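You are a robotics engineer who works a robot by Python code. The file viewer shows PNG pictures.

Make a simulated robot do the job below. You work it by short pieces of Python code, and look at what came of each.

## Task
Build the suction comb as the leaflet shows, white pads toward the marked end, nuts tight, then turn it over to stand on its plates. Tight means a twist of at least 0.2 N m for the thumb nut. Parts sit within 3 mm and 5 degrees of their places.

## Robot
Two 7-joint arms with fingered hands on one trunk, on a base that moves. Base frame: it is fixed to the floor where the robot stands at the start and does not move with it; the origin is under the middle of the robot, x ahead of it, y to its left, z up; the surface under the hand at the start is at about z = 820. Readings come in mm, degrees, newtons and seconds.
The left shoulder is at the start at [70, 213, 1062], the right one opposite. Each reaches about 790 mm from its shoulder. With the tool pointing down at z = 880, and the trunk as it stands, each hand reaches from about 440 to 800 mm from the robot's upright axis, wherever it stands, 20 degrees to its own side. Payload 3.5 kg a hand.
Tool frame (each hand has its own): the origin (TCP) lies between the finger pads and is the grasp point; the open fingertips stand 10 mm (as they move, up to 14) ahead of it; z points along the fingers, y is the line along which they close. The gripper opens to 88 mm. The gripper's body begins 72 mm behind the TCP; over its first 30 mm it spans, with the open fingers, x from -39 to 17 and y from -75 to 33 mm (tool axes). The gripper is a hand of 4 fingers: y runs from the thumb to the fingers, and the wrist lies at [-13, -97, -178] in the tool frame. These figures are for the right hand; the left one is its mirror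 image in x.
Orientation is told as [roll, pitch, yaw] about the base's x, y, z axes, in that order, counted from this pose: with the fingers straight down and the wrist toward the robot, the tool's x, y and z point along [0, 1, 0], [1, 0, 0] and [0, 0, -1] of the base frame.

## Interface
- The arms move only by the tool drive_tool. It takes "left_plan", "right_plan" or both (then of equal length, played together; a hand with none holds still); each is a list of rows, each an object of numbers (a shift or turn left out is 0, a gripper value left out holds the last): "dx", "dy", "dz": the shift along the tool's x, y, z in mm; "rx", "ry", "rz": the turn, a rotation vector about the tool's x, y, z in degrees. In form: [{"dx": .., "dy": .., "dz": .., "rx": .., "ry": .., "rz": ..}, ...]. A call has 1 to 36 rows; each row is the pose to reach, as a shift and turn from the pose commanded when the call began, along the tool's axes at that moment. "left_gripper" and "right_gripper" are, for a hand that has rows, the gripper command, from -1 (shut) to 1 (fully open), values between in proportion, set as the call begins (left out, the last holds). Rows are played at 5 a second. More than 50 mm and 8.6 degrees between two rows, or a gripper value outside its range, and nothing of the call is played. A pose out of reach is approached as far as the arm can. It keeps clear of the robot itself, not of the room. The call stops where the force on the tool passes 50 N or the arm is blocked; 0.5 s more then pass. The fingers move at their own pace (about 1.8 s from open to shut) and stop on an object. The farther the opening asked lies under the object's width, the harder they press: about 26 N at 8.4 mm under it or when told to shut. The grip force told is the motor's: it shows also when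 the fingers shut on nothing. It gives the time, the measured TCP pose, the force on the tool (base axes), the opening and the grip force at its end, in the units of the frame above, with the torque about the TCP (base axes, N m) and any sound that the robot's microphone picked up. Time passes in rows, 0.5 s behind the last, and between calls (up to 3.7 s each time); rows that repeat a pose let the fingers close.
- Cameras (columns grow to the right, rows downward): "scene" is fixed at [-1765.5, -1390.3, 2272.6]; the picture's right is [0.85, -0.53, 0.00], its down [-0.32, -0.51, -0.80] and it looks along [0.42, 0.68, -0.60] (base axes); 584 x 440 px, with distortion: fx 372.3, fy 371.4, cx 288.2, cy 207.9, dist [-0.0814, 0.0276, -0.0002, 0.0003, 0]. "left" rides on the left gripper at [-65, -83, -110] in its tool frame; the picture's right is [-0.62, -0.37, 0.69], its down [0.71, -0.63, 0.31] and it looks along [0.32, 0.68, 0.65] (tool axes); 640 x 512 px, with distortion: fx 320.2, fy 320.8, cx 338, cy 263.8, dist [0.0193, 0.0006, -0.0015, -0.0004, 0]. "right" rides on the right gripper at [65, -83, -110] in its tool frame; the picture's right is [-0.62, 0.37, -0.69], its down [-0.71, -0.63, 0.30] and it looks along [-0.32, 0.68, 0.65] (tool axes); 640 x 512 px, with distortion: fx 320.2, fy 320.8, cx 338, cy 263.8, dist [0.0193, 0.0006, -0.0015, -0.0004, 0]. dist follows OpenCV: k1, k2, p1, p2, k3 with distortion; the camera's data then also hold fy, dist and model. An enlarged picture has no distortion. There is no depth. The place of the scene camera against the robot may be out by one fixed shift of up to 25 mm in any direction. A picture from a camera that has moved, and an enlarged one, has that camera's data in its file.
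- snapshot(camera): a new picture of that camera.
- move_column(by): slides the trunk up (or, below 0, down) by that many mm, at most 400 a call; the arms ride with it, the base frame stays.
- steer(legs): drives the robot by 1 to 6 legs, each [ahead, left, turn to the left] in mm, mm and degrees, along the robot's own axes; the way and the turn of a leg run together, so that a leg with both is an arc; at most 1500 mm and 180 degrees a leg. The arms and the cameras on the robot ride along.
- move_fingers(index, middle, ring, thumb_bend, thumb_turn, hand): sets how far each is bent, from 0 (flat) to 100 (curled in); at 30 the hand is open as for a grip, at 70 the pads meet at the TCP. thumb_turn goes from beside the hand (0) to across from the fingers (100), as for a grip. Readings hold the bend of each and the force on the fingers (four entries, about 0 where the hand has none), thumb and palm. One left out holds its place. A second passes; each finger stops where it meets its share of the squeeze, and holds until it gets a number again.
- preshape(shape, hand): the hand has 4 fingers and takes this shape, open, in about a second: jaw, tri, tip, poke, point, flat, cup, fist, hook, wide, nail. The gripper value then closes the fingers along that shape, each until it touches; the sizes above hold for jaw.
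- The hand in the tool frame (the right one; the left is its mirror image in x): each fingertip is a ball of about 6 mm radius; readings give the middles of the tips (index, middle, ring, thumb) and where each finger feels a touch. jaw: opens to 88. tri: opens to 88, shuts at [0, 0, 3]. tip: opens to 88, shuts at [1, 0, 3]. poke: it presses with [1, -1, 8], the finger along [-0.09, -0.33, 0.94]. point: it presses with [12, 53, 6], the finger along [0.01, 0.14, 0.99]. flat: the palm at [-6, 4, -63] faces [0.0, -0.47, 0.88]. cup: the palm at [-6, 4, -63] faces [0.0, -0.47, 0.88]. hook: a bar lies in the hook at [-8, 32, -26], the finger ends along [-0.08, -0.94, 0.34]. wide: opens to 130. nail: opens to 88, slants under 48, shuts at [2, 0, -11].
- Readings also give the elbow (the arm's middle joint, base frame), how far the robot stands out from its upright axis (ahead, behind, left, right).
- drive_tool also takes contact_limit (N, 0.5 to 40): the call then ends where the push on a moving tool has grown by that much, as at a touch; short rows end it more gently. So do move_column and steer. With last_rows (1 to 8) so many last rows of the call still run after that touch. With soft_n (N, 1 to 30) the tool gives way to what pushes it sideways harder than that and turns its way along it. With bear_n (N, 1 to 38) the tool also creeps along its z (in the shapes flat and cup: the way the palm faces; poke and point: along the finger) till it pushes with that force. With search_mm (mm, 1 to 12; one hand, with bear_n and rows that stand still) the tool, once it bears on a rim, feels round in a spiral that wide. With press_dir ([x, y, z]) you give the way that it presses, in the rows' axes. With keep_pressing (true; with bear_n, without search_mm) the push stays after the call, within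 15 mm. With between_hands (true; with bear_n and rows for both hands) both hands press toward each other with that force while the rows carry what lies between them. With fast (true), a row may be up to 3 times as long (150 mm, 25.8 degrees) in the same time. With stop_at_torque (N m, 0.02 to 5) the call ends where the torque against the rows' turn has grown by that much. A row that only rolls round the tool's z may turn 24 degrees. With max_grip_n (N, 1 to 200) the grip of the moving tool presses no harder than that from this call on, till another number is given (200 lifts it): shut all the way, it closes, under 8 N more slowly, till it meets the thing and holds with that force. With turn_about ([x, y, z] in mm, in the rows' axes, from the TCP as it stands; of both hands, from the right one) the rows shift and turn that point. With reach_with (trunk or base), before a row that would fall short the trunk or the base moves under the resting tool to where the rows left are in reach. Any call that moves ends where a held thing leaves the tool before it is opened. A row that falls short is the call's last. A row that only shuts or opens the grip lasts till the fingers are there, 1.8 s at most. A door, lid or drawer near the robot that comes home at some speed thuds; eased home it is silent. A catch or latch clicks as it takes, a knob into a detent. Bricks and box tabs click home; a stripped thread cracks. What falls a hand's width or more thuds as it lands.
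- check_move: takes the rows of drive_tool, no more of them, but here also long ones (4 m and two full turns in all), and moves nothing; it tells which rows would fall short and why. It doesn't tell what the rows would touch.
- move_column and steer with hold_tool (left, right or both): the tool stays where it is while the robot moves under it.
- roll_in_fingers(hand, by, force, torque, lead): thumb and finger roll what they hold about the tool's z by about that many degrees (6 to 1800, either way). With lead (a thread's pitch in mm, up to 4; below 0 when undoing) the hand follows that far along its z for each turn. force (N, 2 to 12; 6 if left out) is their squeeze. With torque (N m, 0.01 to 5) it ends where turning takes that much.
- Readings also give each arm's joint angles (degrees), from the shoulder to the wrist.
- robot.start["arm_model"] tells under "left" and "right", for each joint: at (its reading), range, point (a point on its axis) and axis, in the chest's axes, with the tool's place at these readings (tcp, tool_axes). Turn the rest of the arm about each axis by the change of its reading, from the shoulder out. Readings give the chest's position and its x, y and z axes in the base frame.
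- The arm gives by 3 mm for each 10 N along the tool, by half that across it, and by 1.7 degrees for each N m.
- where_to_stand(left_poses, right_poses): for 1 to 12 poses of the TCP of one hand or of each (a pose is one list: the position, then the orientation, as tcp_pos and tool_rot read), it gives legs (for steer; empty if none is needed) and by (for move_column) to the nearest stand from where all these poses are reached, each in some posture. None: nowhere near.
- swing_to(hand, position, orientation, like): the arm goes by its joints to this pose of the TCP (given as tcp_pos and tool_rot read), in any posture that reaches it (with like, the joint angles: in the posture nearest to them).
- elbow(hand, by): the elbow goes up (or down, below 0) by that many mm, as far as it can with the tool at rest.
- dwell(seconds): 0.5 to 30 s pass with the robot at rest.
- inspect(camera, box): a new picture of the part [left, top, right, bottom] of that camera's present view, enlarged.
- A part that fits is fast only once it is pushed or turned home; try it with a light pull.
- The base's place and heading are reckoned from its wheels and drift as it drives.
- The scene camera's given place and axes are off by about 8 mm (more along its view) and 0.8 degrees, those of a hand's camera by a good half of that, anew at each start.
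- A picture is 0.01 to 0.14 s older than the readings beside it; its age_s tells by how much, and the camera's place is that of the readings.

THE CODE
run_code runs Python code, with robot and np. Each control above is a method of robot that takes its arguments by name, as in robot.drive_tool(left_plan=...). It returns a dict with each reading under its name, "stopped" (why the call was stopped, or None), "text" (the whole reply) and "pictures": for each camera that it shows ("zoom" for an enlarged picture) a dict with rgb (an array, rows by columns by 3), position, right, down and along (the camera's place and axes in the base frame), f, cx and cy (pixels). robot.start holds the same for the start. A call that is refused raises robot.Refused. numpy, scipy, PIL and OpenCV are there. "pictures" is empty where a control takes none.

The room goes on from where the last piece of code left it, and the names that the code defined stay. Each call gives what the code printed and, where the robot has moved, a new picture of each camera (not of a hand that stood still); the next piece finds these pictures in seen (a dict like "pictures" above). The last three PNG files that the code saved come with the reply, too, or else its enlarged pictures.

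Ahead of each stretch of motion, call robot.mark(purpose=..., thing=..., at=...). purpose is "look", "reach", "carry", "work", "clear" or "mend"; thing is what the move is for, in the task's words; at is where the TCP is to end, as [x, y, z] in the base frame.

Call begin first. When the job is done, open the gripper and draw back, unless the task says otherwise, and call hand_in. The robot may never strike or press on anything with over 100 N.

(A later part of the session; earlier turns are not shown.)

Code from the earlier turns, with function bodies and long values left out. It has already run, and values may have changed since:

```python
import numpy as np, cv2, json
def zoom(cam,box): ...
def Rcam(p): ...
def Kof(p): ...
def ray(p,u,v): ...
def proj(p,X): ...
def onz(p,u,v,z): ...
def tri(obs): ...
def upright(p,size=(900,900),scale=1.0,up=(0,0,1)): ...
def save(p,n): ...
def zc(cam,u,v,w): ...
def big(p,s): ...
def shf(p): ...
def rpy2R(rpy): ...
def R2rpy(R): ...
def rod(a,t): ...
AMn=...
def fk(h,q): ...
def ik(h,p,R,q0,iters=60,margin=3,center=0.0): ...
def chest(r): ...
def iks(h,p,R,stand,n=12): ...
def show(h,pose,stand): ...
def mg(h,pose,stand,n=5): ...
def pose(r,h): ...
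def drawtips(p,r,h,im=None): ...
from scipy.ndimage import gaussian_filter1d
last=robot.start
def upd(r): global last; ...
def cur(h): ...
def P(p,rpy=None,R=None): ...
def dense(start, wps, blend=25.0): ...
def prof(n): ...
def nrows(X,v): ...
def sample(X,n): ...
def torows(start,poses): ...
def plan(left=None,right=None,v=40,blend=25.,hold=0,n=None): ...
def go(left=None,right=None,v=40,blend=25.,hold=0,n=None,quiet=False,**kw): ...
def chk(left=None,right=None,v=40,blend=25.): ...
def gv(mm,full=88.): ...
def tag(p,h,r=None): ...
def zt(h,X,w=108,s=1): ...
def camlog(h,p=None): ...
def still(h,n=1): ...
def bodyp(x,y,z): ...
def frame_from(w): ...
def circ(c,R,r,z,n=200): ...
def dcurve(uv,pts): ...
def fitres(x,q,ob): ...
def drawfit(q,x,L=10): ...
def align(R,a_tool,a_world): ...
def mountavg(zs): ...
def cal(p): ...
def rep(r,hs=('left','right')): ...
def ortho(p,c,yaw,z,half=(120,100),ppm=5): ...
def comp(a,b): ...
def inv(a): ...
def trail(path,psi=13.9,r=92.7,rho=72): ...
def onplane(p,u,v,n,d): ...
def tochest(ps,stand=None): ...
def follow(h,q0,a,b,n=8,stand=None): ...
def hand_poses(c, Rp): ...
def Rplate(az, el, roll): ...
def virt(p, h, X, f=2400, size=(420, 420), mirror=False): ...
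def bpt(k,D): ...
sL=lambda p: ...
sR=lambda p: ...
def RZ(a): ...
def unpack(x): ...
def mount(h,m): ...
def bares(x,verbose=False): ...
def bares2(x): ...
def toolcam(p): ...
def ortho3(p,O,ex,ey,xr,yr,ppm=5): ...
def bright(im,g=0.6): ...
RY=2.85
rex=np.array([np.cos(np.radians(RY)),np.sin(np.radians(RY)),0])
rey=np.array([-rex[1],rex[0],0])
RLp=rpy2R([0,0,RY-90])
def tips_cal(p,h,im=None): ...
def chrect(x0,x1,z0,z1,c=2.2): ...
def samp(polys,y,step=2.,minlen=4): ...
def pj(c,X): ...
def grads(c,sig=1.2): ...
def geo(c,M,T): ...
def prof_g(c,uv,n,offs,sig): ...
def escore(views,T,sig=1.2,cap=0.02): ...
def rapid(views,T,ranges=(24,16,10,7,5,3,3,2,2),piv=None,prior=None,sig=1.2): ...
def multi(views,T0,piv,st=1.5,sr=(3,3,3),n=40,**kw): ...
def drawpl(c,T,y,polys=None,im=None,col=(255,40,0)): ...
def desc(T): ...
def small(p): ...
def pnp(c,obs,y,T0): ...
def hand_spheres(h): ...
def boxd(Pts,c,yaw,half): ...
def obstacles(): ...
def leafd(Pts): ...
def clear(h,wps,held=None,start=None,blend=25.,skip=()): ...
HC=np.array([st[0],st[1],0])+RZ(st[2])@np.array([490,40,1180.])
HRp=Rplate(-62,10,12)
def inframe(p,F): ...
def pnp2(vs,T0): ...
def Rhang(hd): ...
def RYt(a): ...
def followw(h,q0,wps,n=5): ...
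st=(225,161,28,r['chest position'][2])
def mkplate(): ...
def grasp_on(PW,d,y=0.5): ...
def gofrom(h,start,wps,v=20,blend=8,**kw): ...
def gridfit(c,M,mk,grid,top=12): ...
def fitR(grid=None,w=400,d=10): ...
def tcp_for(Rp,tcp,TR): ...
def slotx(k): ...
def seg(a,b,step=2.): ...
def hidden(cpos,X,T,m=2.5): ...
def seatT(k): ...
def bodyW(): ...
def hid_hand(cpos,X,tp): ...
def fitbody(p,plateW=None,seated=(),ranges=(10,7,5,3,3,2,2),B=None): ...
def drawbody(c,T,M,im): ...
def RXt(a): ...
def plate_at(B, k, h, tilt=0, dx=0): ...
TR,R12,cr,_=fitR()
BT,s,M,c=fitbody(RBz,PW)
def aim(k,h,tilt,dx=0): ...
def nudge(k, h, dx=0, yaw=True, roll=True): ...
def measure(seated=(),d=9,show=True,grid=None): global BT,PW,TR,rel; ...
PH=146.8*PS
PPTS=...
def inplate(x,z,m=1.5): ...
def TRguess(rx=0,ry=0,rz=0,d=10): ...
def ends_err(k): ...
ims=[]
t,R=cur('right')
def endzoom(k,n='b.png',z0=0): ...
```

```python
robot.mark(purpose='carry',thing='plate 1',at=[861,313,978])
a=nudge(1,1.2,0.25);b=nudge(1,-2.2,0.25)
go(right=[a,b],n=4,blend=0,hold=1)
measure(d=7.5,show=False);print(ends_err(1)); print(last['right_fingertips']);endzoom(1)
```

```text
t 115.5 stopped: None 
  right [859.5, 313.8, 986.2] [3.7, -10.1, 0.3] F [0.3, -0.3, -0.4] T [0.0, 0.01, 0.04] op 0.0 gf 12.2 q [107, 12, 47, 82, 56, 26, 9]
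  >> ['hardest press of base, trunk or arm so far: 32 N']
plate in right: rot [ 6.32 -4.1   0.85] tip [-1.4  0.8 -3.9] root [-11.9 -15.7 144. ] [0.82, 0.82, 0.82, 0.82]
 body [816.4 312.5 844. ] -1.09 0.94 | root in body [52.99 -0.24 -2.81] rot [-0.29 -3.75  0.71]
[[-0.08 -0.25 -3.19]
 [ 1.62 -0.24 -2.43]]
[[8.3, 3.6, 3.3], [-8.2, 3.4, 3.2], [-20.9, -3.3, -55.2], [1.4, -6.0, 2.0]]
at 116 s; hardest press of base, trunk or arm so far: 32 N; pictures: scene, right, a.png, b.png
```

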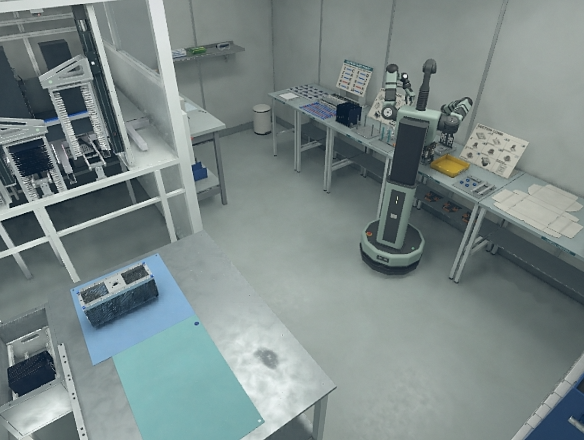

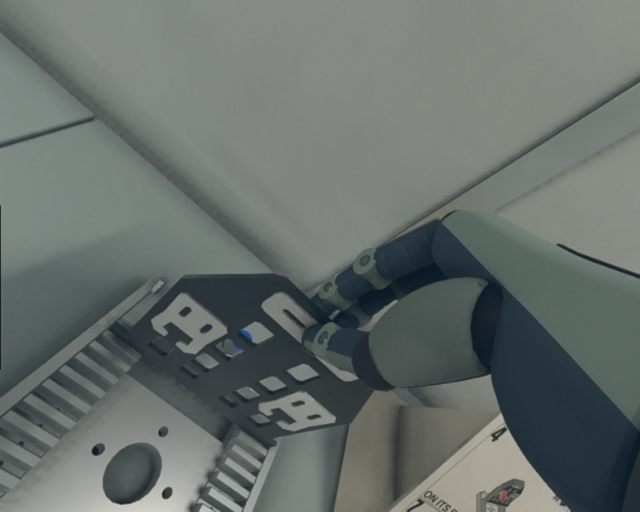

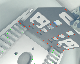

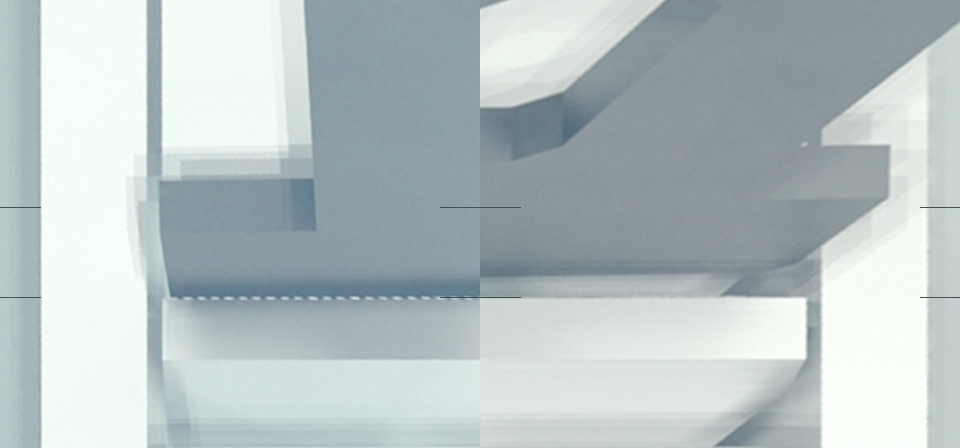

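```python
t,R=cur('right')
go(right=[(t+[3,0,-3],R),(t+[3.5,0,-10],R)],n=6,blend=0,contact_limit=4)
measure(d=7.5,show=False);print(ends_err(1)); print(last['right_fingertips']);endzoom(1)
```

```text
t 116.9 stopped: None 
  right [862.5, 312.7, 979.1] [3.7, -10.1, 0.3] F [0.5, 1.0, 0.5] T [-0.01, 0.05, -0.02] op 0.0 gf 12.1 q [106, 12, 47, 81, 55, 26, 9]
  >> ['hardest press of base, trunk or arm so far: 32 N']
plate in right: rot [ 7.59 -3.75  1.48] tip [-1.6  1.  -4.1] root [-11.1 -18.8 143.4] [0.79, 0.79, 0.79, 0.79]
 body [816.6 312.5 845.5] -1.06 0.94 | root in body [ 52.68  -0.61 -11.35] rot [ 0.1  -2.45  0.13]
[[  0.3   -0.61 -11.23]
 [  0.62  -0.61 -11.47]]
[[7.3, 4.6, 2.7], [-8.2, 3.4, 3.2], [-20.9, -3.3, -55.2], [1.4, -6.0, 2.0]]
at 117 s; hardest press of base, trunk or arm so far: 32 N; pictures: scene, right, a.png, b.png
```

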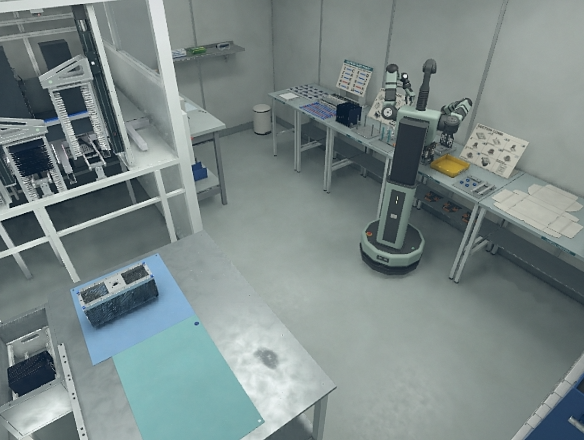

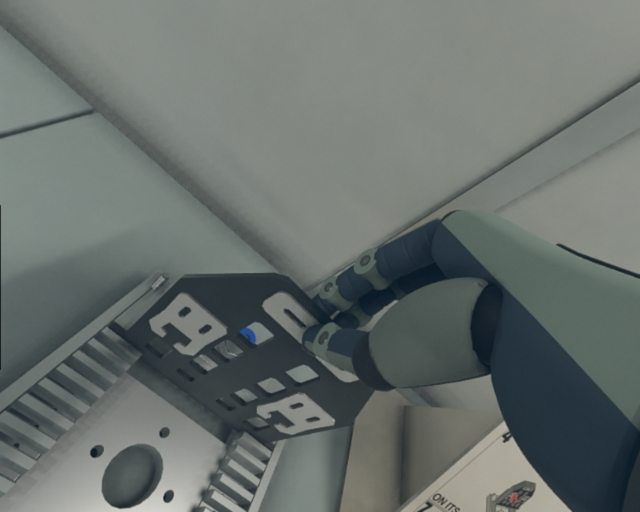

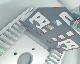

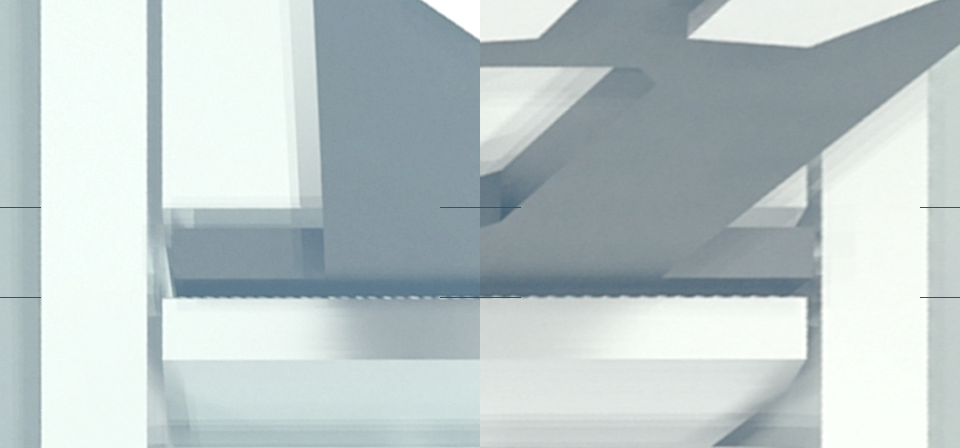

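```python
robot.mark(purpose='work',thing='plate 1',at=[868,313,977])
t,R=cur('right')
go(right=[(t+[5.5,0,0],R),(t+[5.5,0,-3],R)],n=4,blend=0,contact_limit=3)
measure(d=7.5,show=False);print(ends_err(1)); print(last['right_fingertips']);endzoom(1)
```

```text
t 118.6 stopped: stopped in row 4 (right hand): the force on the tool changed by as much as was asked; the commanded pose now lies on the row's line, as far along as the tool got HEARD snap
  right [870.1, 314.0, 977.2] [3.7, -10.0, 0.3] F [-0.8, 0.3, 0.6] T [-0.02, 0.03, 0.0] op 0.0 gf 11.8 q [105, 12, 46, 79, 54, 25, 7]
  >> ['hardest press of base, trunk or arm so far: 32 N']
plate in right: rot [ 9.97 -3.68  1.52] tip [-1.9  1.3 -4.1] root [-11.1 -24.6 142.5] [0.81, 0.81, 0.81, 0.81]
 body [818.2 313.4 844.6] -1.08 0.95 | root in body [ 52.54  -0.23 -12.41] rot [0.13 0.03 0.19]
[[  0.09  -0.24 -12.25]
 [  0.56  -0.23 -12.56]]
[[7.3, 4.6, 2.7], [-8.2, 3.4, 3.2], [-20.9, -3.3, -55.2], [0.1, -6.1, 1.0]]
at 119 s; hardest press of base, trunk or arm so far: 32 N; pictures: scene, right, a.png, b.png
```

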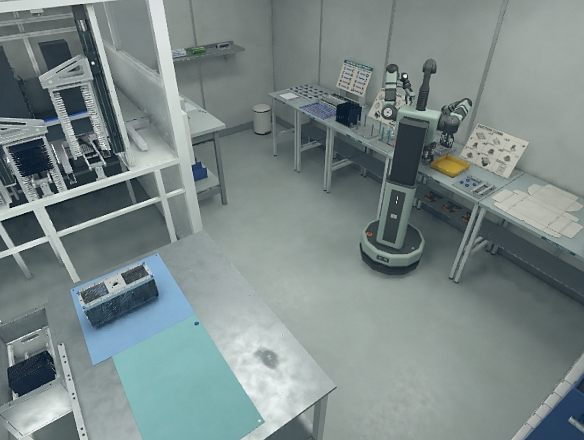

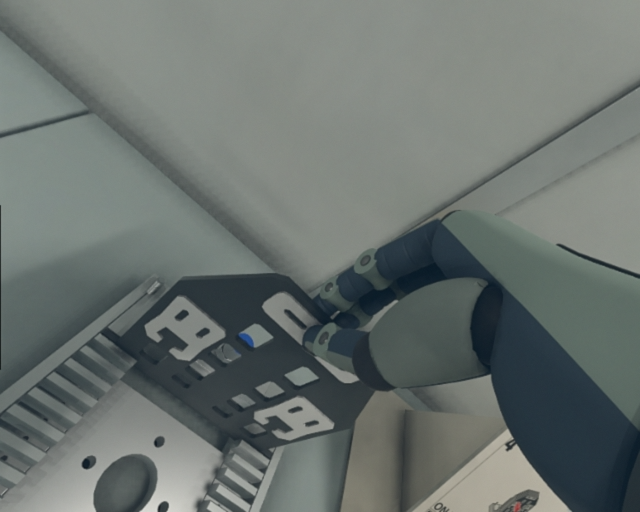

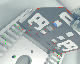

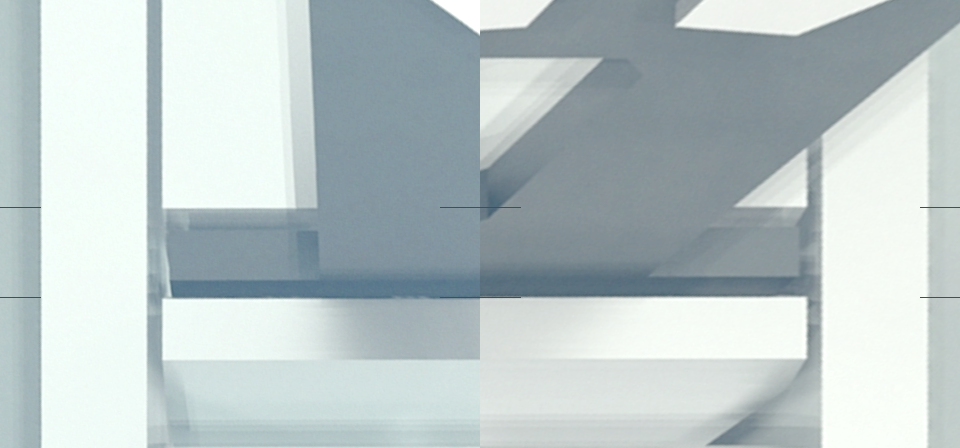

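```python
SD=12.3
p=tag(big(zc('right',345,315,130),1.5),'right');c=toolcam(p)
ims=[]
for x0 in (7,15):
    im=bright(ortho3(c,np.array([x0,0,0.]),np.array([0,1.,0]),np.array([0,0,1.]),(-35,35),(-45,15),ppm=9)).copy()
    for g in range(-30,35,10): cv2.line(im,((g+35)*9,0),((g+35)*9,540),(255,0,0) if g==0 else (255,255,0),1)
    for g in range(-40,15,10): cv2.line(im,(0,(g+45)*9),(630,(g+45)*9),(255,0,0) if g==0 else (255,255,0),1)
    ims.append(im)
save(np.hstack(ims),'a.png');save(bright(p['rgb']),'b.png')
z=zt('left',cur('right')[0],107,1.5);save(bright(z['rgb']),'c.png')
def pr(n,T): print(n,T[0].round(0),R2rpy(T[1]).round(0) if hasattr(R2rpy(T[1]),'round') else np.round(R2rpy(T[1])))
for n in['HL','HRt','HRpre','WA']:
    try: pr(n,globals()[n])
    except Exception as e: print(n,globals().get(n),e)
print(HC,HRp,RLp,st)
```

```text
HL [ 586.  462. 1169.] [ 100.  -12. -126.]
HRt [ 698.  386. 1193.] [80. 12. 54.]
HRpre [ 756.  348. 1205.] [80. 12. 54.]
WA [ 528.  488. 1116.] [ 45.  -0. -87.]
[ 638.87  426.36 1180.  ] [[-0.02 -0.58  0.82]
 [ 0.27 -0.79 -0.55]
 [ 0.96  0.2   0.17]] [[ 1.    0.05  0.  ]
 [ 0.05 -1.    0.  ]
 [ 0.    0.   -1.  ]] (225, 161, 28, 1259.6)
at 119 s; hardest press of base, trunk or arm so far: 32 N; pictures: a.png, b.png, c.png
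```

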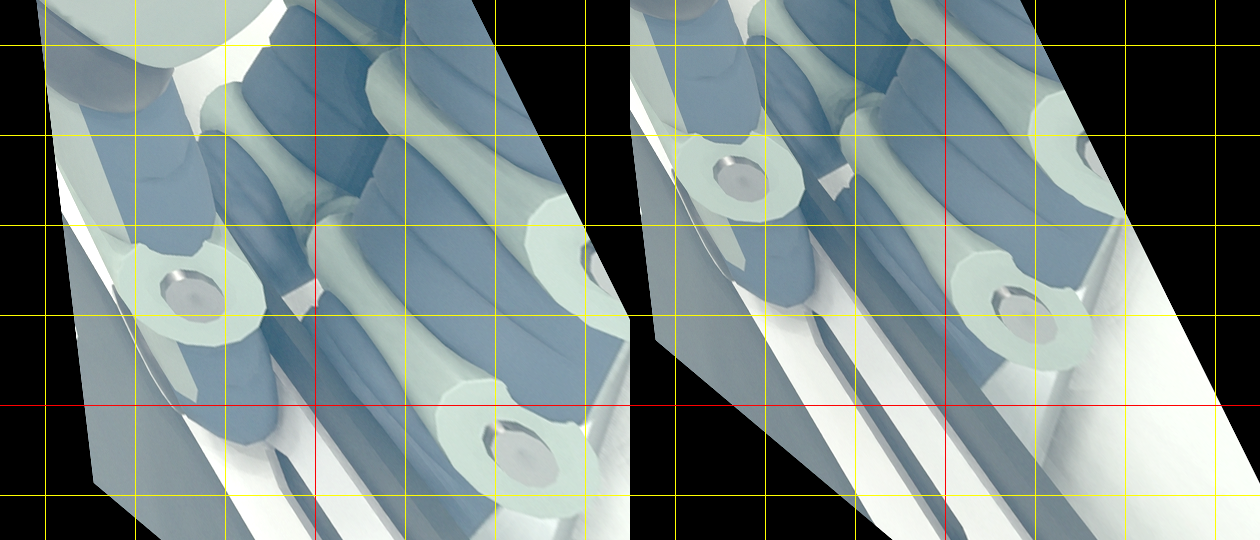

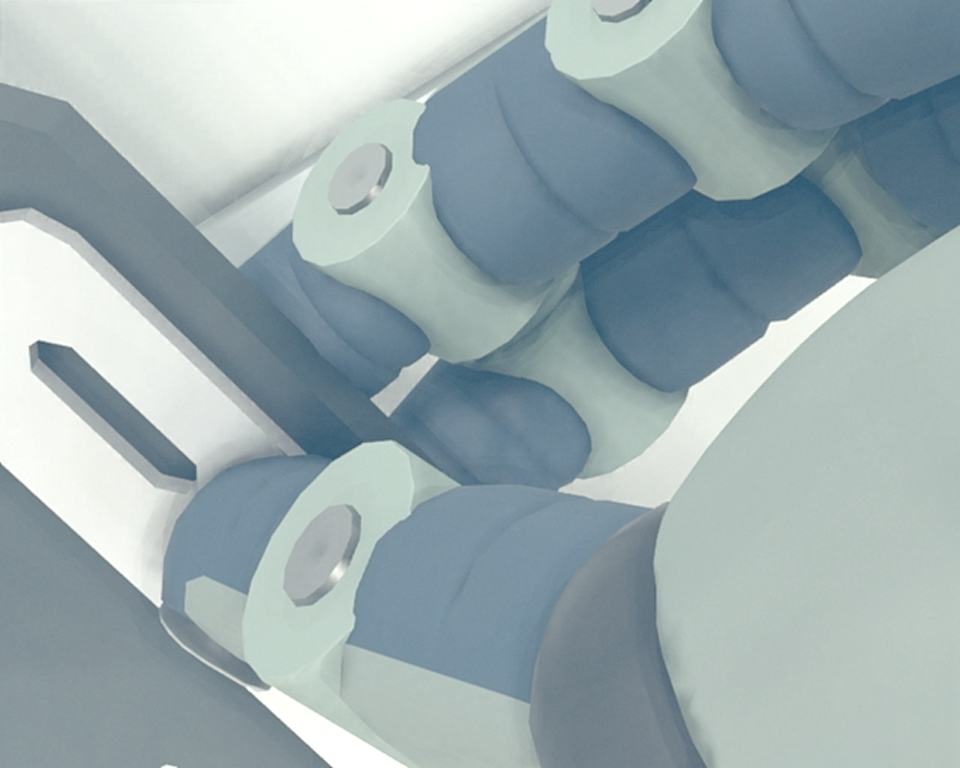

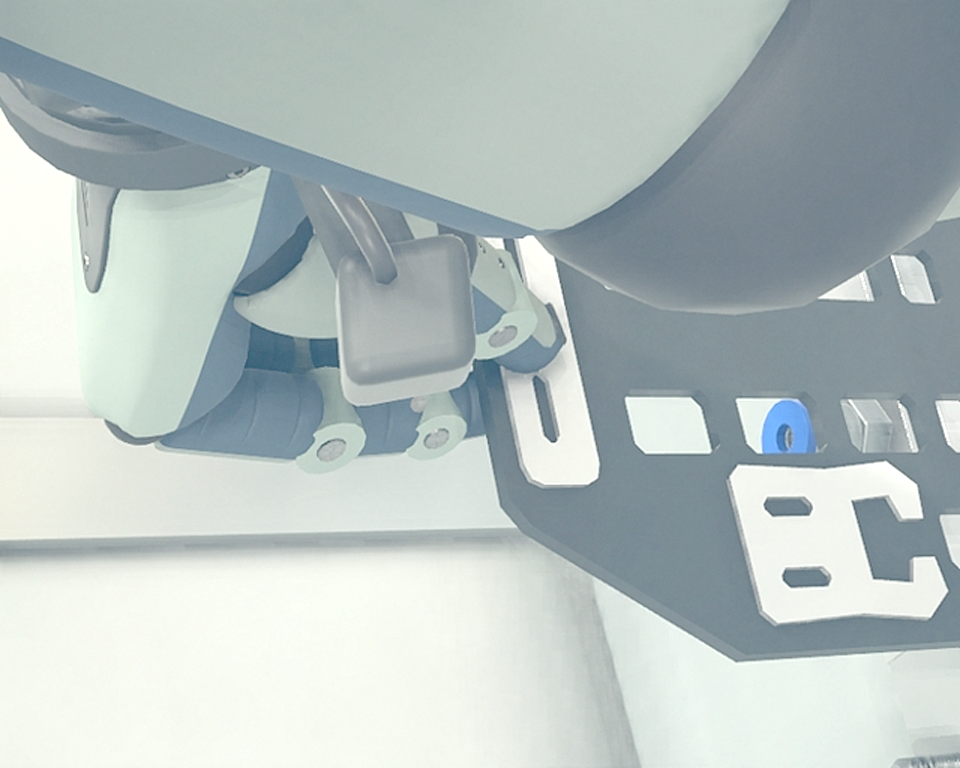

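```python
F=cur('right');c1=inframe(p,F);c2=inframe(z,F)
for nm,a,b in(('thumb IP',(322,555),(503,335)),('index DIP',(360,178),(437,438)),('index PIP',(620,-2),(333,448))):
    print(nm,tri([(c1,*a),(c2,*b)]))
print(last['right_fingertips'],last['right_bend'])
print(TR[0]+TR[1]@[0,0,PH])
```

```text
thumb IP (array([  8.6 , -16.34, -16.01]), [0.6133762574629663, 0.6133762574629876])
index DIP (array([ 19.86,   0.26, -19.57]), [0.10439035995953476, 0.10439035995953308])
index PIP (array([ 12.89,  20.25, -25.43]), [0.7049306370791366, 0.7049306370790956])
[[7.3, 4.6, 2.7], [-8.2, 3.4, 3.2], [-20.9, -3.3, -55.2], [0.1, -6.1, 1.0]] [70.0, 71.0, 100.0, 70.0, 100.0]
[-1.92  1.33 -4.12]
at 119 s; hardest press of base, trunk or arm so far: 32 N; pictures: none, as the robot has not moved
```

```python
def rackc(i): return np.array([542.3,224.7,978.8])+rey*21.87*i   # i=0: right-most
def pickpose(c,tilt=6,d=6,off=0):
    R=RLp@RXt(tilt);return (np.array(c,float)+[0,0,-d]+RLp[:,1]*off-R@[0,0,2.5],R)
def up(T,dz,dx=0,dy=0): return (T[0]+[dx,dy,dz],T[1])
def lpath(i,HLp):
    pk=pickpose(rackc(i));c=pk[0]
    return [pk,up(pk,14),(c+[0,0,45],RLp@RXt(-4)),(c+[0,-4,70],RLp@RXt(-4)),(c+[-5,-5,175],rpy2R([35,-4,-87.15])),((c+HLp[0])/2*[1,1,0]+[-10,0,HLp[0][2]-20],rpy2R([68,-6,-100])),HLp]
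def hand_set(HCp,Rp):
    PWh=(HCp-Rp@[0,0,75],Rp);HLp=(PWh[0]+Rp@[0,0,3.5],Rp@RXt(-4));Ht=grasp_on(PWh,6);return PWh,HLp,Ht,(Ht[0]+Rp[:,2]*50,Ht[1])
qL=np.array(last['left_joint angles']);qR=np.array(last['right_joint angles'])
ins=lambda k:(np.array([861.-9.5*(k-1),313.,992]),rpy2R([0,-10,-1]))
for HCz in(1200,1260):
  for HCy in (426,380):
    PWh,HLp,Ht,Hpre=hand_set(np.array([639.,HCy,HCz]),HRp)
    out=[]
    for i in(0,10):
        w=lpath(i,HLp);q,tr,mm,er=followw('left',qL,[cur('left'),up(w[0],40),w[0]]);q1,tr1,mm1,er1=followw('left',q,w)
        out.append((q.round(),round(mm),round(er,1),q1.round(),round(tr1),round(mm1),round(er1,1)))
    q,tr,mm,er=followw('right',qR,[cur('right'),up(cur('right'),30),Hpre,Ht],n=8);q1,tr1,mm1,er1=followw('right',q,[Ht,up(ins(12),60),ins(12)],n=8)
    print(HCz,HCy);[print('  L',*o) for o in out];print('  R',q.round(),round(tr),round(mm),round(er,1),q1.round(),round(tr1),round(mm1),round(er1,1))
print(AMn['left']['rg'].T,AMn['right']['rg'].T)
```

```text
1200 426
  L [105.   5.  64. 109.  31. -12. -98.] 12 0.0 [  88.   52.   57.   90.  -66.  -62. -150.] 323 2 5.8
  L [ 126.   12.   15.  107.  -10.  -33. -109.] 14 0.0 [  88.   52.   57.   90.  -66.  -62. -150.] 187 3 0.0
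  R [106.  44.  66.  92.  -2. -35.   6.] 89 30 0.0 [118.  -5.  38. 101.  63.  18.  41.] 95 18 0.0
1200 380
  L [105.   5.  64. 109.  31. -12. -98.] 12 0.0 [  97.   48.   43.   99.  -66.  -52. -159.] 324 2 6.8
  L [ 126.   12.   15.  107.  -10.  -33. -109.] 14 0.0 [  97.   48.   44.   99.  -65.  -53. -159.] 177 2 0.0
  R [107.  53.  66.  97.   1. -38.   3.] 94 30 0.0 [118.  -5.  38. 101.  63.  18.  41.] 99 18 0.0
1260 426
  L [105.   5.  64. 109.  31. -12. -98.] 12 0.0 [  96.   55.   58.   95.  -62.  -59. -146.] 259 2 5.6
  L [ 126.   12.   15.  107.  -10.  -33. -109.] 14 0.0 [  97.   54.   57.   95.  -63.  -59. -146.] 186 9 0.0
  R [111.  45.  70.  91.   3. -38.  11.] 91 30 0.0 [118.  -5.  38. 101.  63.  18.  41.] 94 18 0.0
1260 380
  L [105.   5.  64. 109.  31. -12. -98.] 12 0.0 [ 104.   52.   49.  104.  -58.  -51. -155.] 257 2 4.9
  L [ 126.   12.   15.  107.  -10.  -33. -109.] 14 0.0 [ 105.   51.   45.  104.  -61.  -50. -154.] 174 8 0.0
  R [112.  53.  71.  96.   6. -40.   8.] 95 30 0.0 [118.  -5.  38. 101.  63.  18.  41.] 100 18 0.0
[[ -66.  -23. -147.    2.  -84. -115. -172.]
 [ 170.  147.  147.  144.   84.  115.  172.]] [[ -66.  -23. -147.    2.  -84. -115. -172.]
 [ 170.  147.  147.  144.   84.  115.  172.]]
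at 119 s; hardest press of base, trunk or arm so far: 32 N; pictures: none, as the robot has not moved
```

```python
def lpath2(i,HLp,a,b):
    pk=pickpose(rackc(i));c=pk[0]
    return [pk,up(pk,14),(c+[0,0,45],RLp@RXt(-4)),(c+[0,-3,70],RLp@RXt(-4)),(np.array([c[0]+a[0],c[1]+a[1],1150+a[2]]),rpy2R([a[3],-4,-87.15+a[4]])),(np.array(b[:3],float),rpy2R(b[3:])),HLp]
PWh,HLp,Ht,Hpre=hand_set(np.array([639.,426,1250]),HRp)
for i in(0,3,6):
    w=lpath2(i,HLp,[0,0,0,0,0],[530,450,1200,45,-4,-95]);q0,tr,mm,er=followw('left',qL,[cur('left'),up(w[0],40),w[0]]);q=q0
    print(i,q.round())
    for a,b in zip(w[:-1],w[1:]):
        q,tr,mm,er=follow('left',q,a,b,6);print('   ',q.round(),round(tr),round(mm),round(er,1),fk('left',q)[2][3].round())
```

```text
0 [105.   5.  64. 109.  31. -12. -98.]
    [105.   6.  67. 109.  34. -13. -97.] 3 28 0.0 [356. 215.  68.]
    [106.  13.  67. 112.  25. -17. -99.] 9 30 0.0 [352. 254.  71.]
    [110.  13.  68. 113.  25. -20. -95.] 4 31 0.0 [347. 254.  91.]
    [121.  17.  77. 112.  29. -32. -86.] 13 30 0.0 [320. 273. 143.]
    [ 124.   70.   74.  128.   32.  -32. -142.] 59 15 0.0 [176. 480.  64.]
    [  96.   54.   57.   94.  -63.  -60. -147.] 102 12 0.0 [260. 437.   4.]
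3 [ 111.   12.   53.  112.   22.  -17. -102.]
    [ 111.   14.   58.  112.   27.  -18. -103.] 5 32 0.0 [346. 260.  90.]
    [ 111.   22.   58.  114.   20.  -24. -104.] 8 30 0.0 [337. 298.  89.]
    [ 114.   22.   60.  115.   21.  -26. -101.] 3 29 0.0 [330. 300. 105.]
    [123.  27.  72. 114.  29. -38. -94.] 12 29 0.0 [304. 321. 143.]
    [ 124.   70.   74.  128.   32.  -32. -142.] 49 16 0.0 [176. 480.  65.]
    [  96.   54.   57.   94.  -63.  -60. -147.] 102 12 0.0 [260. 437.   4.]
6 [ 119.   15.   39.  112.   11.  -23. -107.]
    [ 118.   19.   44.  113.   18.  -24. -108.] 7 31 0.0 [329. 288. 117.]
    [ 118.   26.   45.  113.   13.  -32. -109.] 8 31 0.0 [317. 325. 113.]
    [ 121.   28.   48.  114.   15.  -34. -107.] 4 30 0.0 [310. 330. 124.]
    [ 127.   34.   64.  112.   29.  -46. -102.] 16 30 0.0 [282. 355. 147.]
    [ 124.   70.   74.  128.   32.  -32. -142.] 40 16 0.0 [176. 480.  66.]
    [  96.   54.   57.   94.  -63.  -60. -147.] 102 12 0.0 [260. 437.   4.]
at 119 s; hardest press of base, trunk or arm so far: 32 N; pictures: none, as the robot has not moved
```

```python
def fromchest(p,R,stand=None):
    stand=stand or st;c=np.array([stand[0],stand[1],stand[3]]);Rz=RZ(stand[2]);return (c+Rz@p,Rz@R)
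def jpath(h,qa,qb,n=8): return [fromchest(*fk(h,qa+(qb-qa)*s)[:2]) for s in np.arange(0,n+1)/n]
TL0=(np.array([0,0,-3.5]),RXt(4))
for i in(0,5,10):
    w=lpath2(i,HLp,[0,0,0,0,0],[530,450,1200,45,-4,-95]);q0,tr,mm,er=followw('left',qL,[cur('left'),up(w[0],40),w[0]])
    qa=followw('left',q0,w[:4]+[up(w[3],30)])[0];qb=np.array([96,54,57,94,-63,-60,-147.])
    print(i,qa.round())
    for T in jpath('left',qa,qb):
        Pw=comp(T,TL0);pts=Pw[0]+PPTS@Pw[1].T
        print('  ',T[0].round(),np.round(R2rpy(T[1])),'tip',(Pw[0]+Pw[1]@[0,0,PH]).round(),'minz',pts[:,2].min().round())
```

```text
0 [113.  15.  70. 114.  26. -23. -92.]
   [ 542.  221. 1075.] [ -0.  -4. -87.] tip [542. 222. 930.] minz 930.0
   [ 563.  219. 1102.] [  5. -16. -92.] tip [575. 189. 959.] minz 956.0
   [ 584.  229. 1131.] [ 14. -26. -97.] tip [612. 172. 999.] minz 991.0
   [ 603.  251. 1160.] [  27.  -33. -105.] tip [ 651.  173. 1046.] minz 1032.0
   [ 617.  284. 1186.] [  44.  -36. -115.] tip [ 686.  193. 1096.] minz 1076.0
   [ 623.  325. 1209.] [  62.  -35. -124.] tip [ 711.  228. 1146.] minz 1121.0
   [ 619.  371. 1226.] [  77.  -29. -130.] tip [ 724.  275. 1193.] minz 1151.0
   [ 605.  419. 1237.] [  90.  -20. -132.] tip [ 720.  329. 1235.] minz 1170.0
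   [ 582.  465. 1242.] [ 101.  -10. -130.] tip [ 700.  384. 1268.] minz 1172.0
5 [ 120.   29.   57.  115.   22.  -34. -104.]
   [ 537.  331. 1075.] [ -0.  -4. -87.] tip [537. 331. 930.] minz 930.0
   [ 558.  317. 1097.] [  7. -15. -92.] tip [575. 289. 955.] minz 951.0
   [ 577.  314. 1123.] [ 18. -24. -99.] tip [614. 261. 993.] minz 983.0
   [ 593.  322. 1150.] [  32.  -30. -107.] tip [ 651.  249. 1038.] minz 1022.0
   [ 605.  340. 1176.] [  48.  -32. -116.] tip [ 682.  254. 1088.] minz 1066.0
   [ 610.  366. 1200.] [  64.  -31. -124.] tip [ 705.  273. 1139.] minz 1111.0
   [ 608.  397. 1219.] [  78.  -26. -129.] tip [ 716.  304. 1187.] minz 1143.0
   [ 599.  431. 1233.] [  91.  -18. -131.] tip [ 715.  343. 1231.] minz 1165.0
   [ 582.  465. 1242.] [ 101.  -10. -130.] tip [ 700.  384. 1268.] minz 1172.0
10 [ 137.   21.   16.  108.  -17.  -48. -102.]
   [ 531.  440. 1075.] [ -0.  -4. -87.] tip [531. 440. 930.] minz 930.0
   [ 547.  409. 1087.] [  9. -14. -96.] tip [567. 383. 944.] minz 939.0
   [ 561.  387. 1105.] [  20.  -21. -104.] tip [600. 337. 974.] minz 962.0
   [ 573.  376. 1128.] [  34.  -26. -113.] tip [ 631.  305. 1014.] minz 997.0
   [ 583.  376. 1153.] [  49.  -27. -122.] tip [ 659.  289. 1064.] minz 1040.0
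   [ 590.  386. 1179.] [  64.  -25. -128.] tip [ 681.  291. 1117.] minz 1087.0
   [ 592.  405. 1203.] [  78.  -22. -132.] tip [ 697.  309. 1171.] minz 1125.0
   [ 590.  432. 1224.] [  90.  -16. -133.] tip [ 704.  341. 1222.] minz 1155.0
   [ 582.  465. 1242.] [ 101.  -10. -130.] tip [ 700.  384. 1268.] minz 1172.0
at 119 s; hardest press of base, trunk or arm so far: 32 N; pictures: none, as the robot has not moved
```

```python
p=tag(robot.snapshot(camera='left')['pictures']['left'],'left');save(p,'a.png')
u,v=proj(p,rackc(3));print(u,v)
z=tag(big(zc('left',u,v,260),2),'left');c=cal(z);im=bright(z['rgb']).copy()
for i in range(11):
    e=pj(c,np.array([rackc(i)+rex*71.7,rackc(i)-rex*71.7]))[0]
    for q in e: cv2.circle(im,(int(q[0]),int(q[1])),3,(255,0,0),-1)
save(im,'b.png')
save(bright(ortho(c,rackc(4),RY,978.8,half=(100,130),ppm=4)),'c.png')
```

```text
403.47615815466327 269.07243346063376
at 119 s; hardest press of base, trunk or arm so far: 32 N; pictures: a.png, b.png, c.png
```

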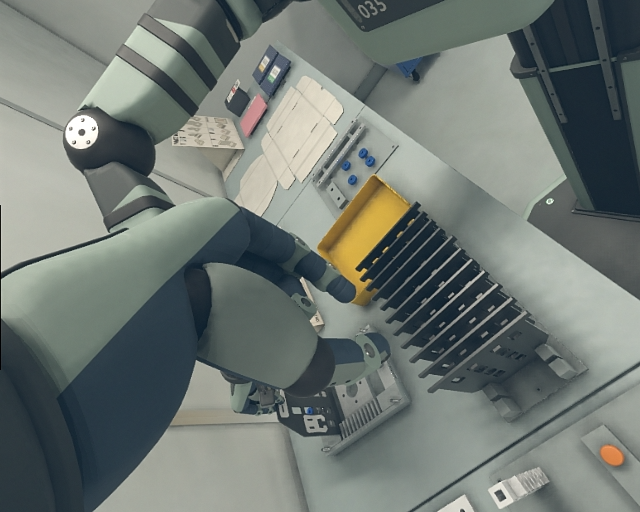

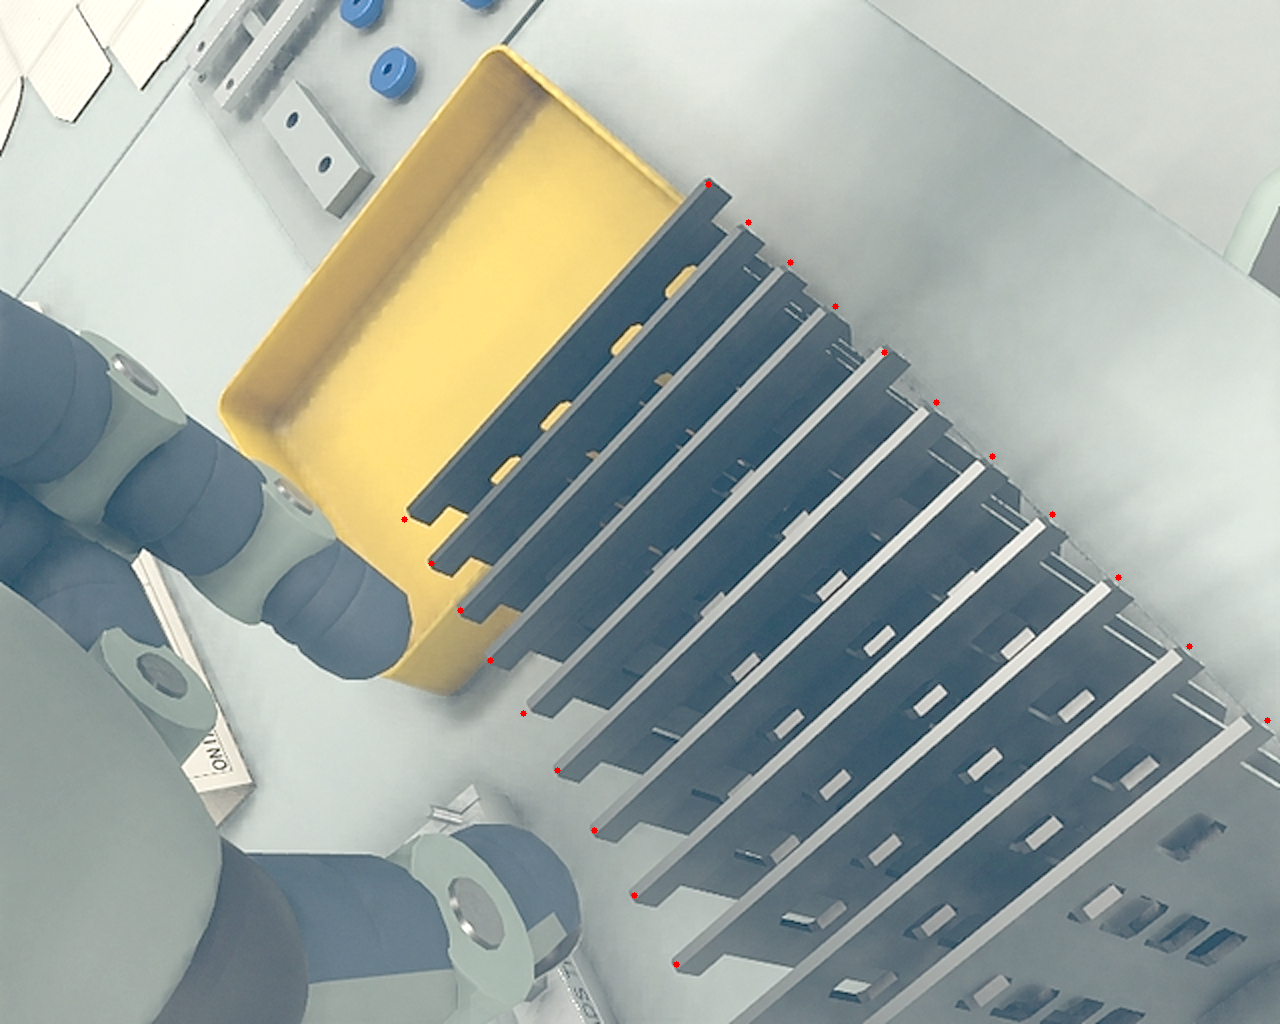

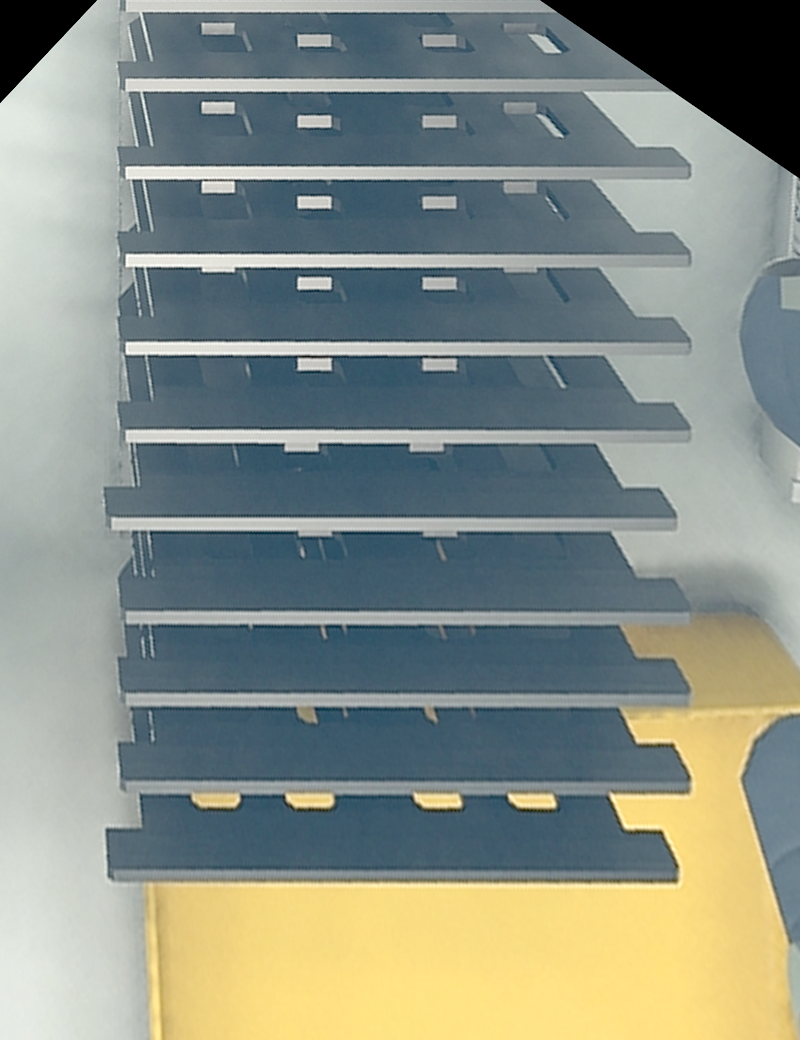

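```python
RX={i:1.5 for i in range(11)};RX[0]=-3;RX[4]=-2.7
def rackp(i): return rackc(i)+rex*RX[i]+rey*-1.0
NB=1;NR=11
pk=pickpose(rackp(0),off=1.0)
wl=[up(pk,62,0,6),up(pk,24)];wr=[up(cur('right'),45,-8)]
print(clear('left',wl));chk(left=wl,right=wr)
```

```text
{('hand', 'rack'): (7, 1.0, 0)}
rows 12
every row is in reach
left fingertips at the last pose, as now bent (base frame): [[540.0, 206.0, 993.0], [547.0, 222.0, 1039.0], [560.0, 225.0, 1046.0], [539.0, 241.0, 999.0]]
right fingertips at the last pose, as now bent (base frame): [[866.0, 321.0, 1019.0], [866.0, 306.0, 1018.0], [849.0, 289.0, 1073.0], [856.0, 314.0, 1018.0]]
at 119 s; hardest press of base, trunk or arm so far: 32 N; pictures: scene
```

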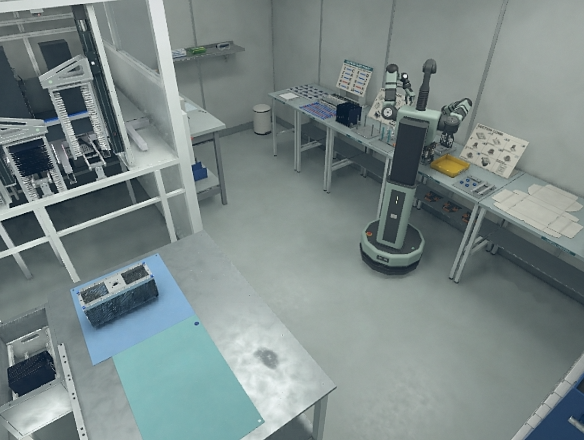

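```python
robot.mark(purpose='reach',thing='plate 2',at=pk[0].round().tolist())
upd(robot.preshape(shape='tri',hand='left'))
wr=[up(cur('right'),45,-4)]
go(left=wl,right=wr,v=35,left_gripper=gv(11),right_gripper=gv(22),max_grip_n=12)
print(last['left_fingertips'],last['right_fingertips'])
def rackview(i,n='a.png'):
    z=tag(big(zc('left',385,315,200),2),'left');c=cal(z)
    im=bright(ortho(c,rackc(i),RY,978.8,half=(85,35),ppm=7)).copy()
    t,R=cur('left')
    for f in last['left_fingertips']:
        X=t+R@f-rackc(i);cv2.circle(im,(int((X@rex+85)*7),int((35-X@rey)*7)),42,(255,0,0),1)
    for g in range(-30,35,5): cv2.line(im,(0,(35-g)*7),(40 if g==0 else 15,(35-g)*7),(255,0,0),1)
    save(im,n);return z
z=rackview(0);save(bright(z['rgb']),'b.png')
```

```text
t 123.3 stopped: None 
  left [539.7, 222.2, 999.0] [-0.1, 6.1, -87.3] F [-0.4, -0.3, -0.4] T [-0.02, 0.01, 0.01] op 11.1 gf 0.1 q [131, -13, 37, 112, -12, -16, -78]
  right [865.5, 313.2, 1020.7] [3.8, -10.0, 0.3] F [-0.3, 0.3, -0.4] T [-0.01, 0.02, -0.02] op 22.9 gf 0.0 q [111, 13, 48, 83, 58, 23, 8]
  >> ['hardest press of base, trunk or arm so far: 32 N']
[[-6.9, 11.2, 2.7], [7.2, 12.4, 2.6], [21.0, -6.7, -46.2], [0.2, -11.2, 2.0]] [[7.1, 17.0, 4.4], [-6.9, 17.2, 2.5], [-20.6, -5.7, -46.6], [1.0, -18.3, 1.9]]
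at 123 s; hardest press of base, trunk or arm so far: 32 N; pictures: scene, right, left, a.png, b.png
```

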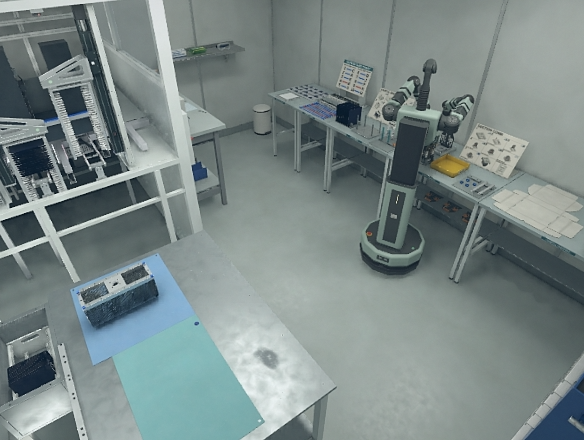

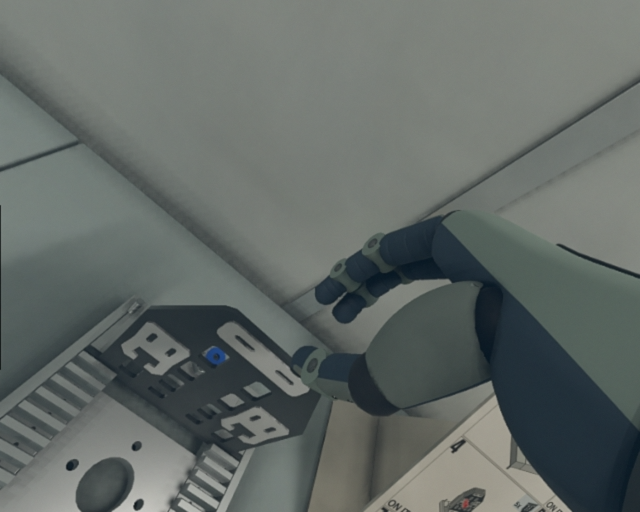

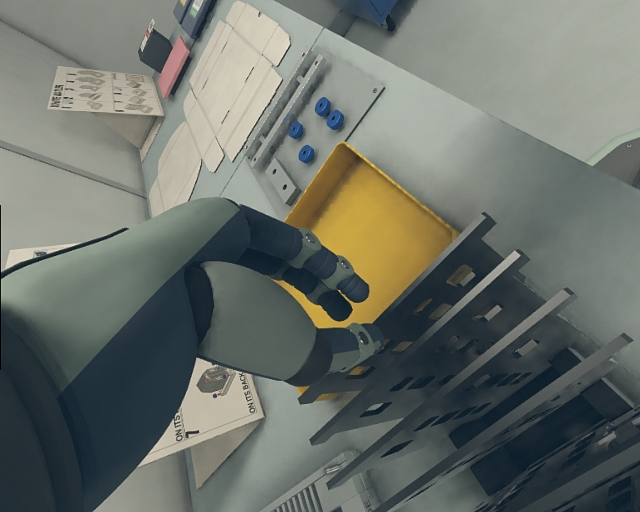

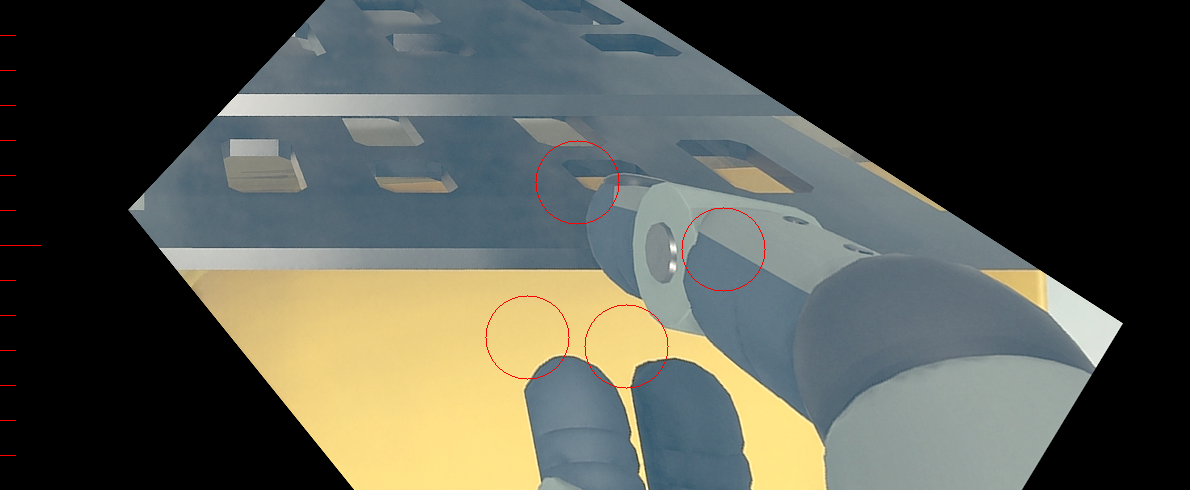

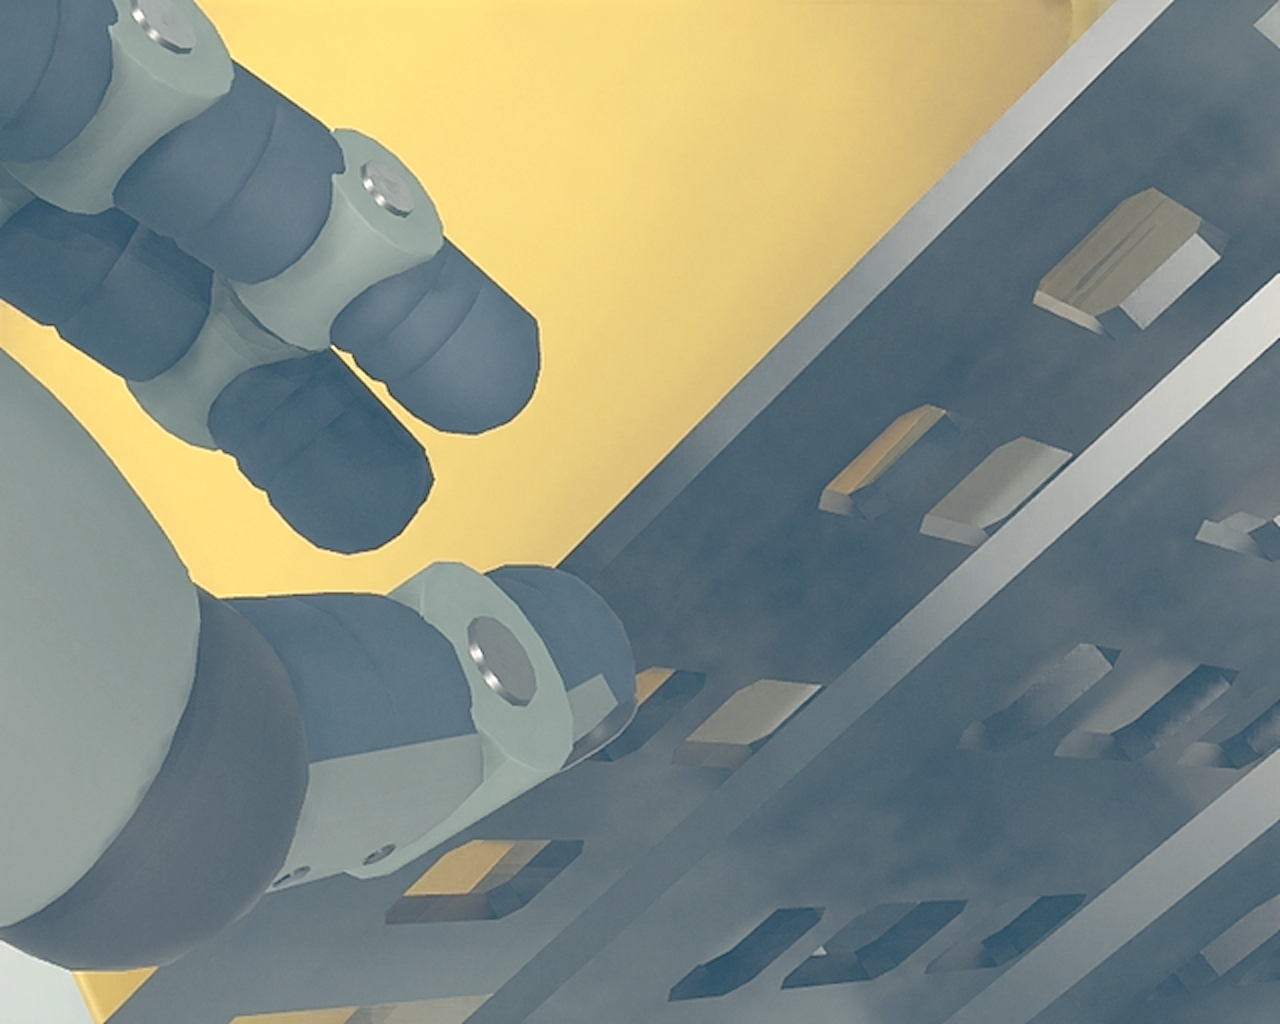

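```python
def rackfix(i,show=True):
    z=tag(big(zc('left',410,330,300),2),'left');c=cal(z);ppm=8
    im=ortho(c,rackc(i),RY,978.8,half=(85,30),ppm=ppm).astype(float);ys=[]
    for x0,x1 in((-62,-40),(-38,-16)):
        pf=im[:,(x0+85)*ppm:(x1+85)*ppm].mean(1);g=np.linalg.norm(gaussian_filter1d(pf,1.2,axis=0,order=1),axis=1);y=30-np.arange(len(g))/ppm
        m=(y>-7.5)&(y<3);cand=[j for j in np.where(m)[0] if g[j]>=g[j-1] and g[j]>=g[j+1] and g[j]>0.35*g[m].max()]
        ys.append([(round(y[j],2),round(g[j],1)) for j in cand])
    print('edges',ys)
    if show:
        o=bright(im.astype(np.uint8)).copy();t,R=cur('left')
        for f in [last['left_fingertips'][j] for j in(0,1,3)]:
            X=t+R@f-rackc(i);cv2.circle(o,(int((X@rex+85)*ppm),int((30-X@rey)*ppm)),6*ppm,(255,0,0),1)
        for g in range(-25,30,5): cv2.line(o,(0,(30-g)*ppm),(40 if g==0 else 15,(30-g)*ppm),(255,0,0),1)
        save(cv2.resize(o,None,fx=.7,fy=.7,interpolation=cv2.INTER_AREA),'a.png')
    return np.mean([e[-1][0] for e in ys])+1.6
def picktarget(i,yp,d=6,clr=2.0):
    t,R=cur('left');th=t+R@[0,-11.3,2.0]-rackc(i)
    return (t+rey*(yp+1.6+clr+6-th@rey)+rex*(RX[i]-th@rex)+[0,0,-d-th[2]+0.6],R)
yp=rackfix(0);tg=picktarget(0,yp);print(yp,tg[0],tg[0]-cur('left')[0])
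```

```text
edges [[(np.float64(-0.38), np.float64(43.5))], [(np.float64(-0.5), np.float64(19.2)), (np.float64(-3.5), np.float64(28.9))]]
-0.33999999999999986 [539.39 222.36 974.19] [ -0.31   0.16 -24.81]
at 123 s; hardest press of base, trunk or arm so far: 32 N; pictures: a.png
```

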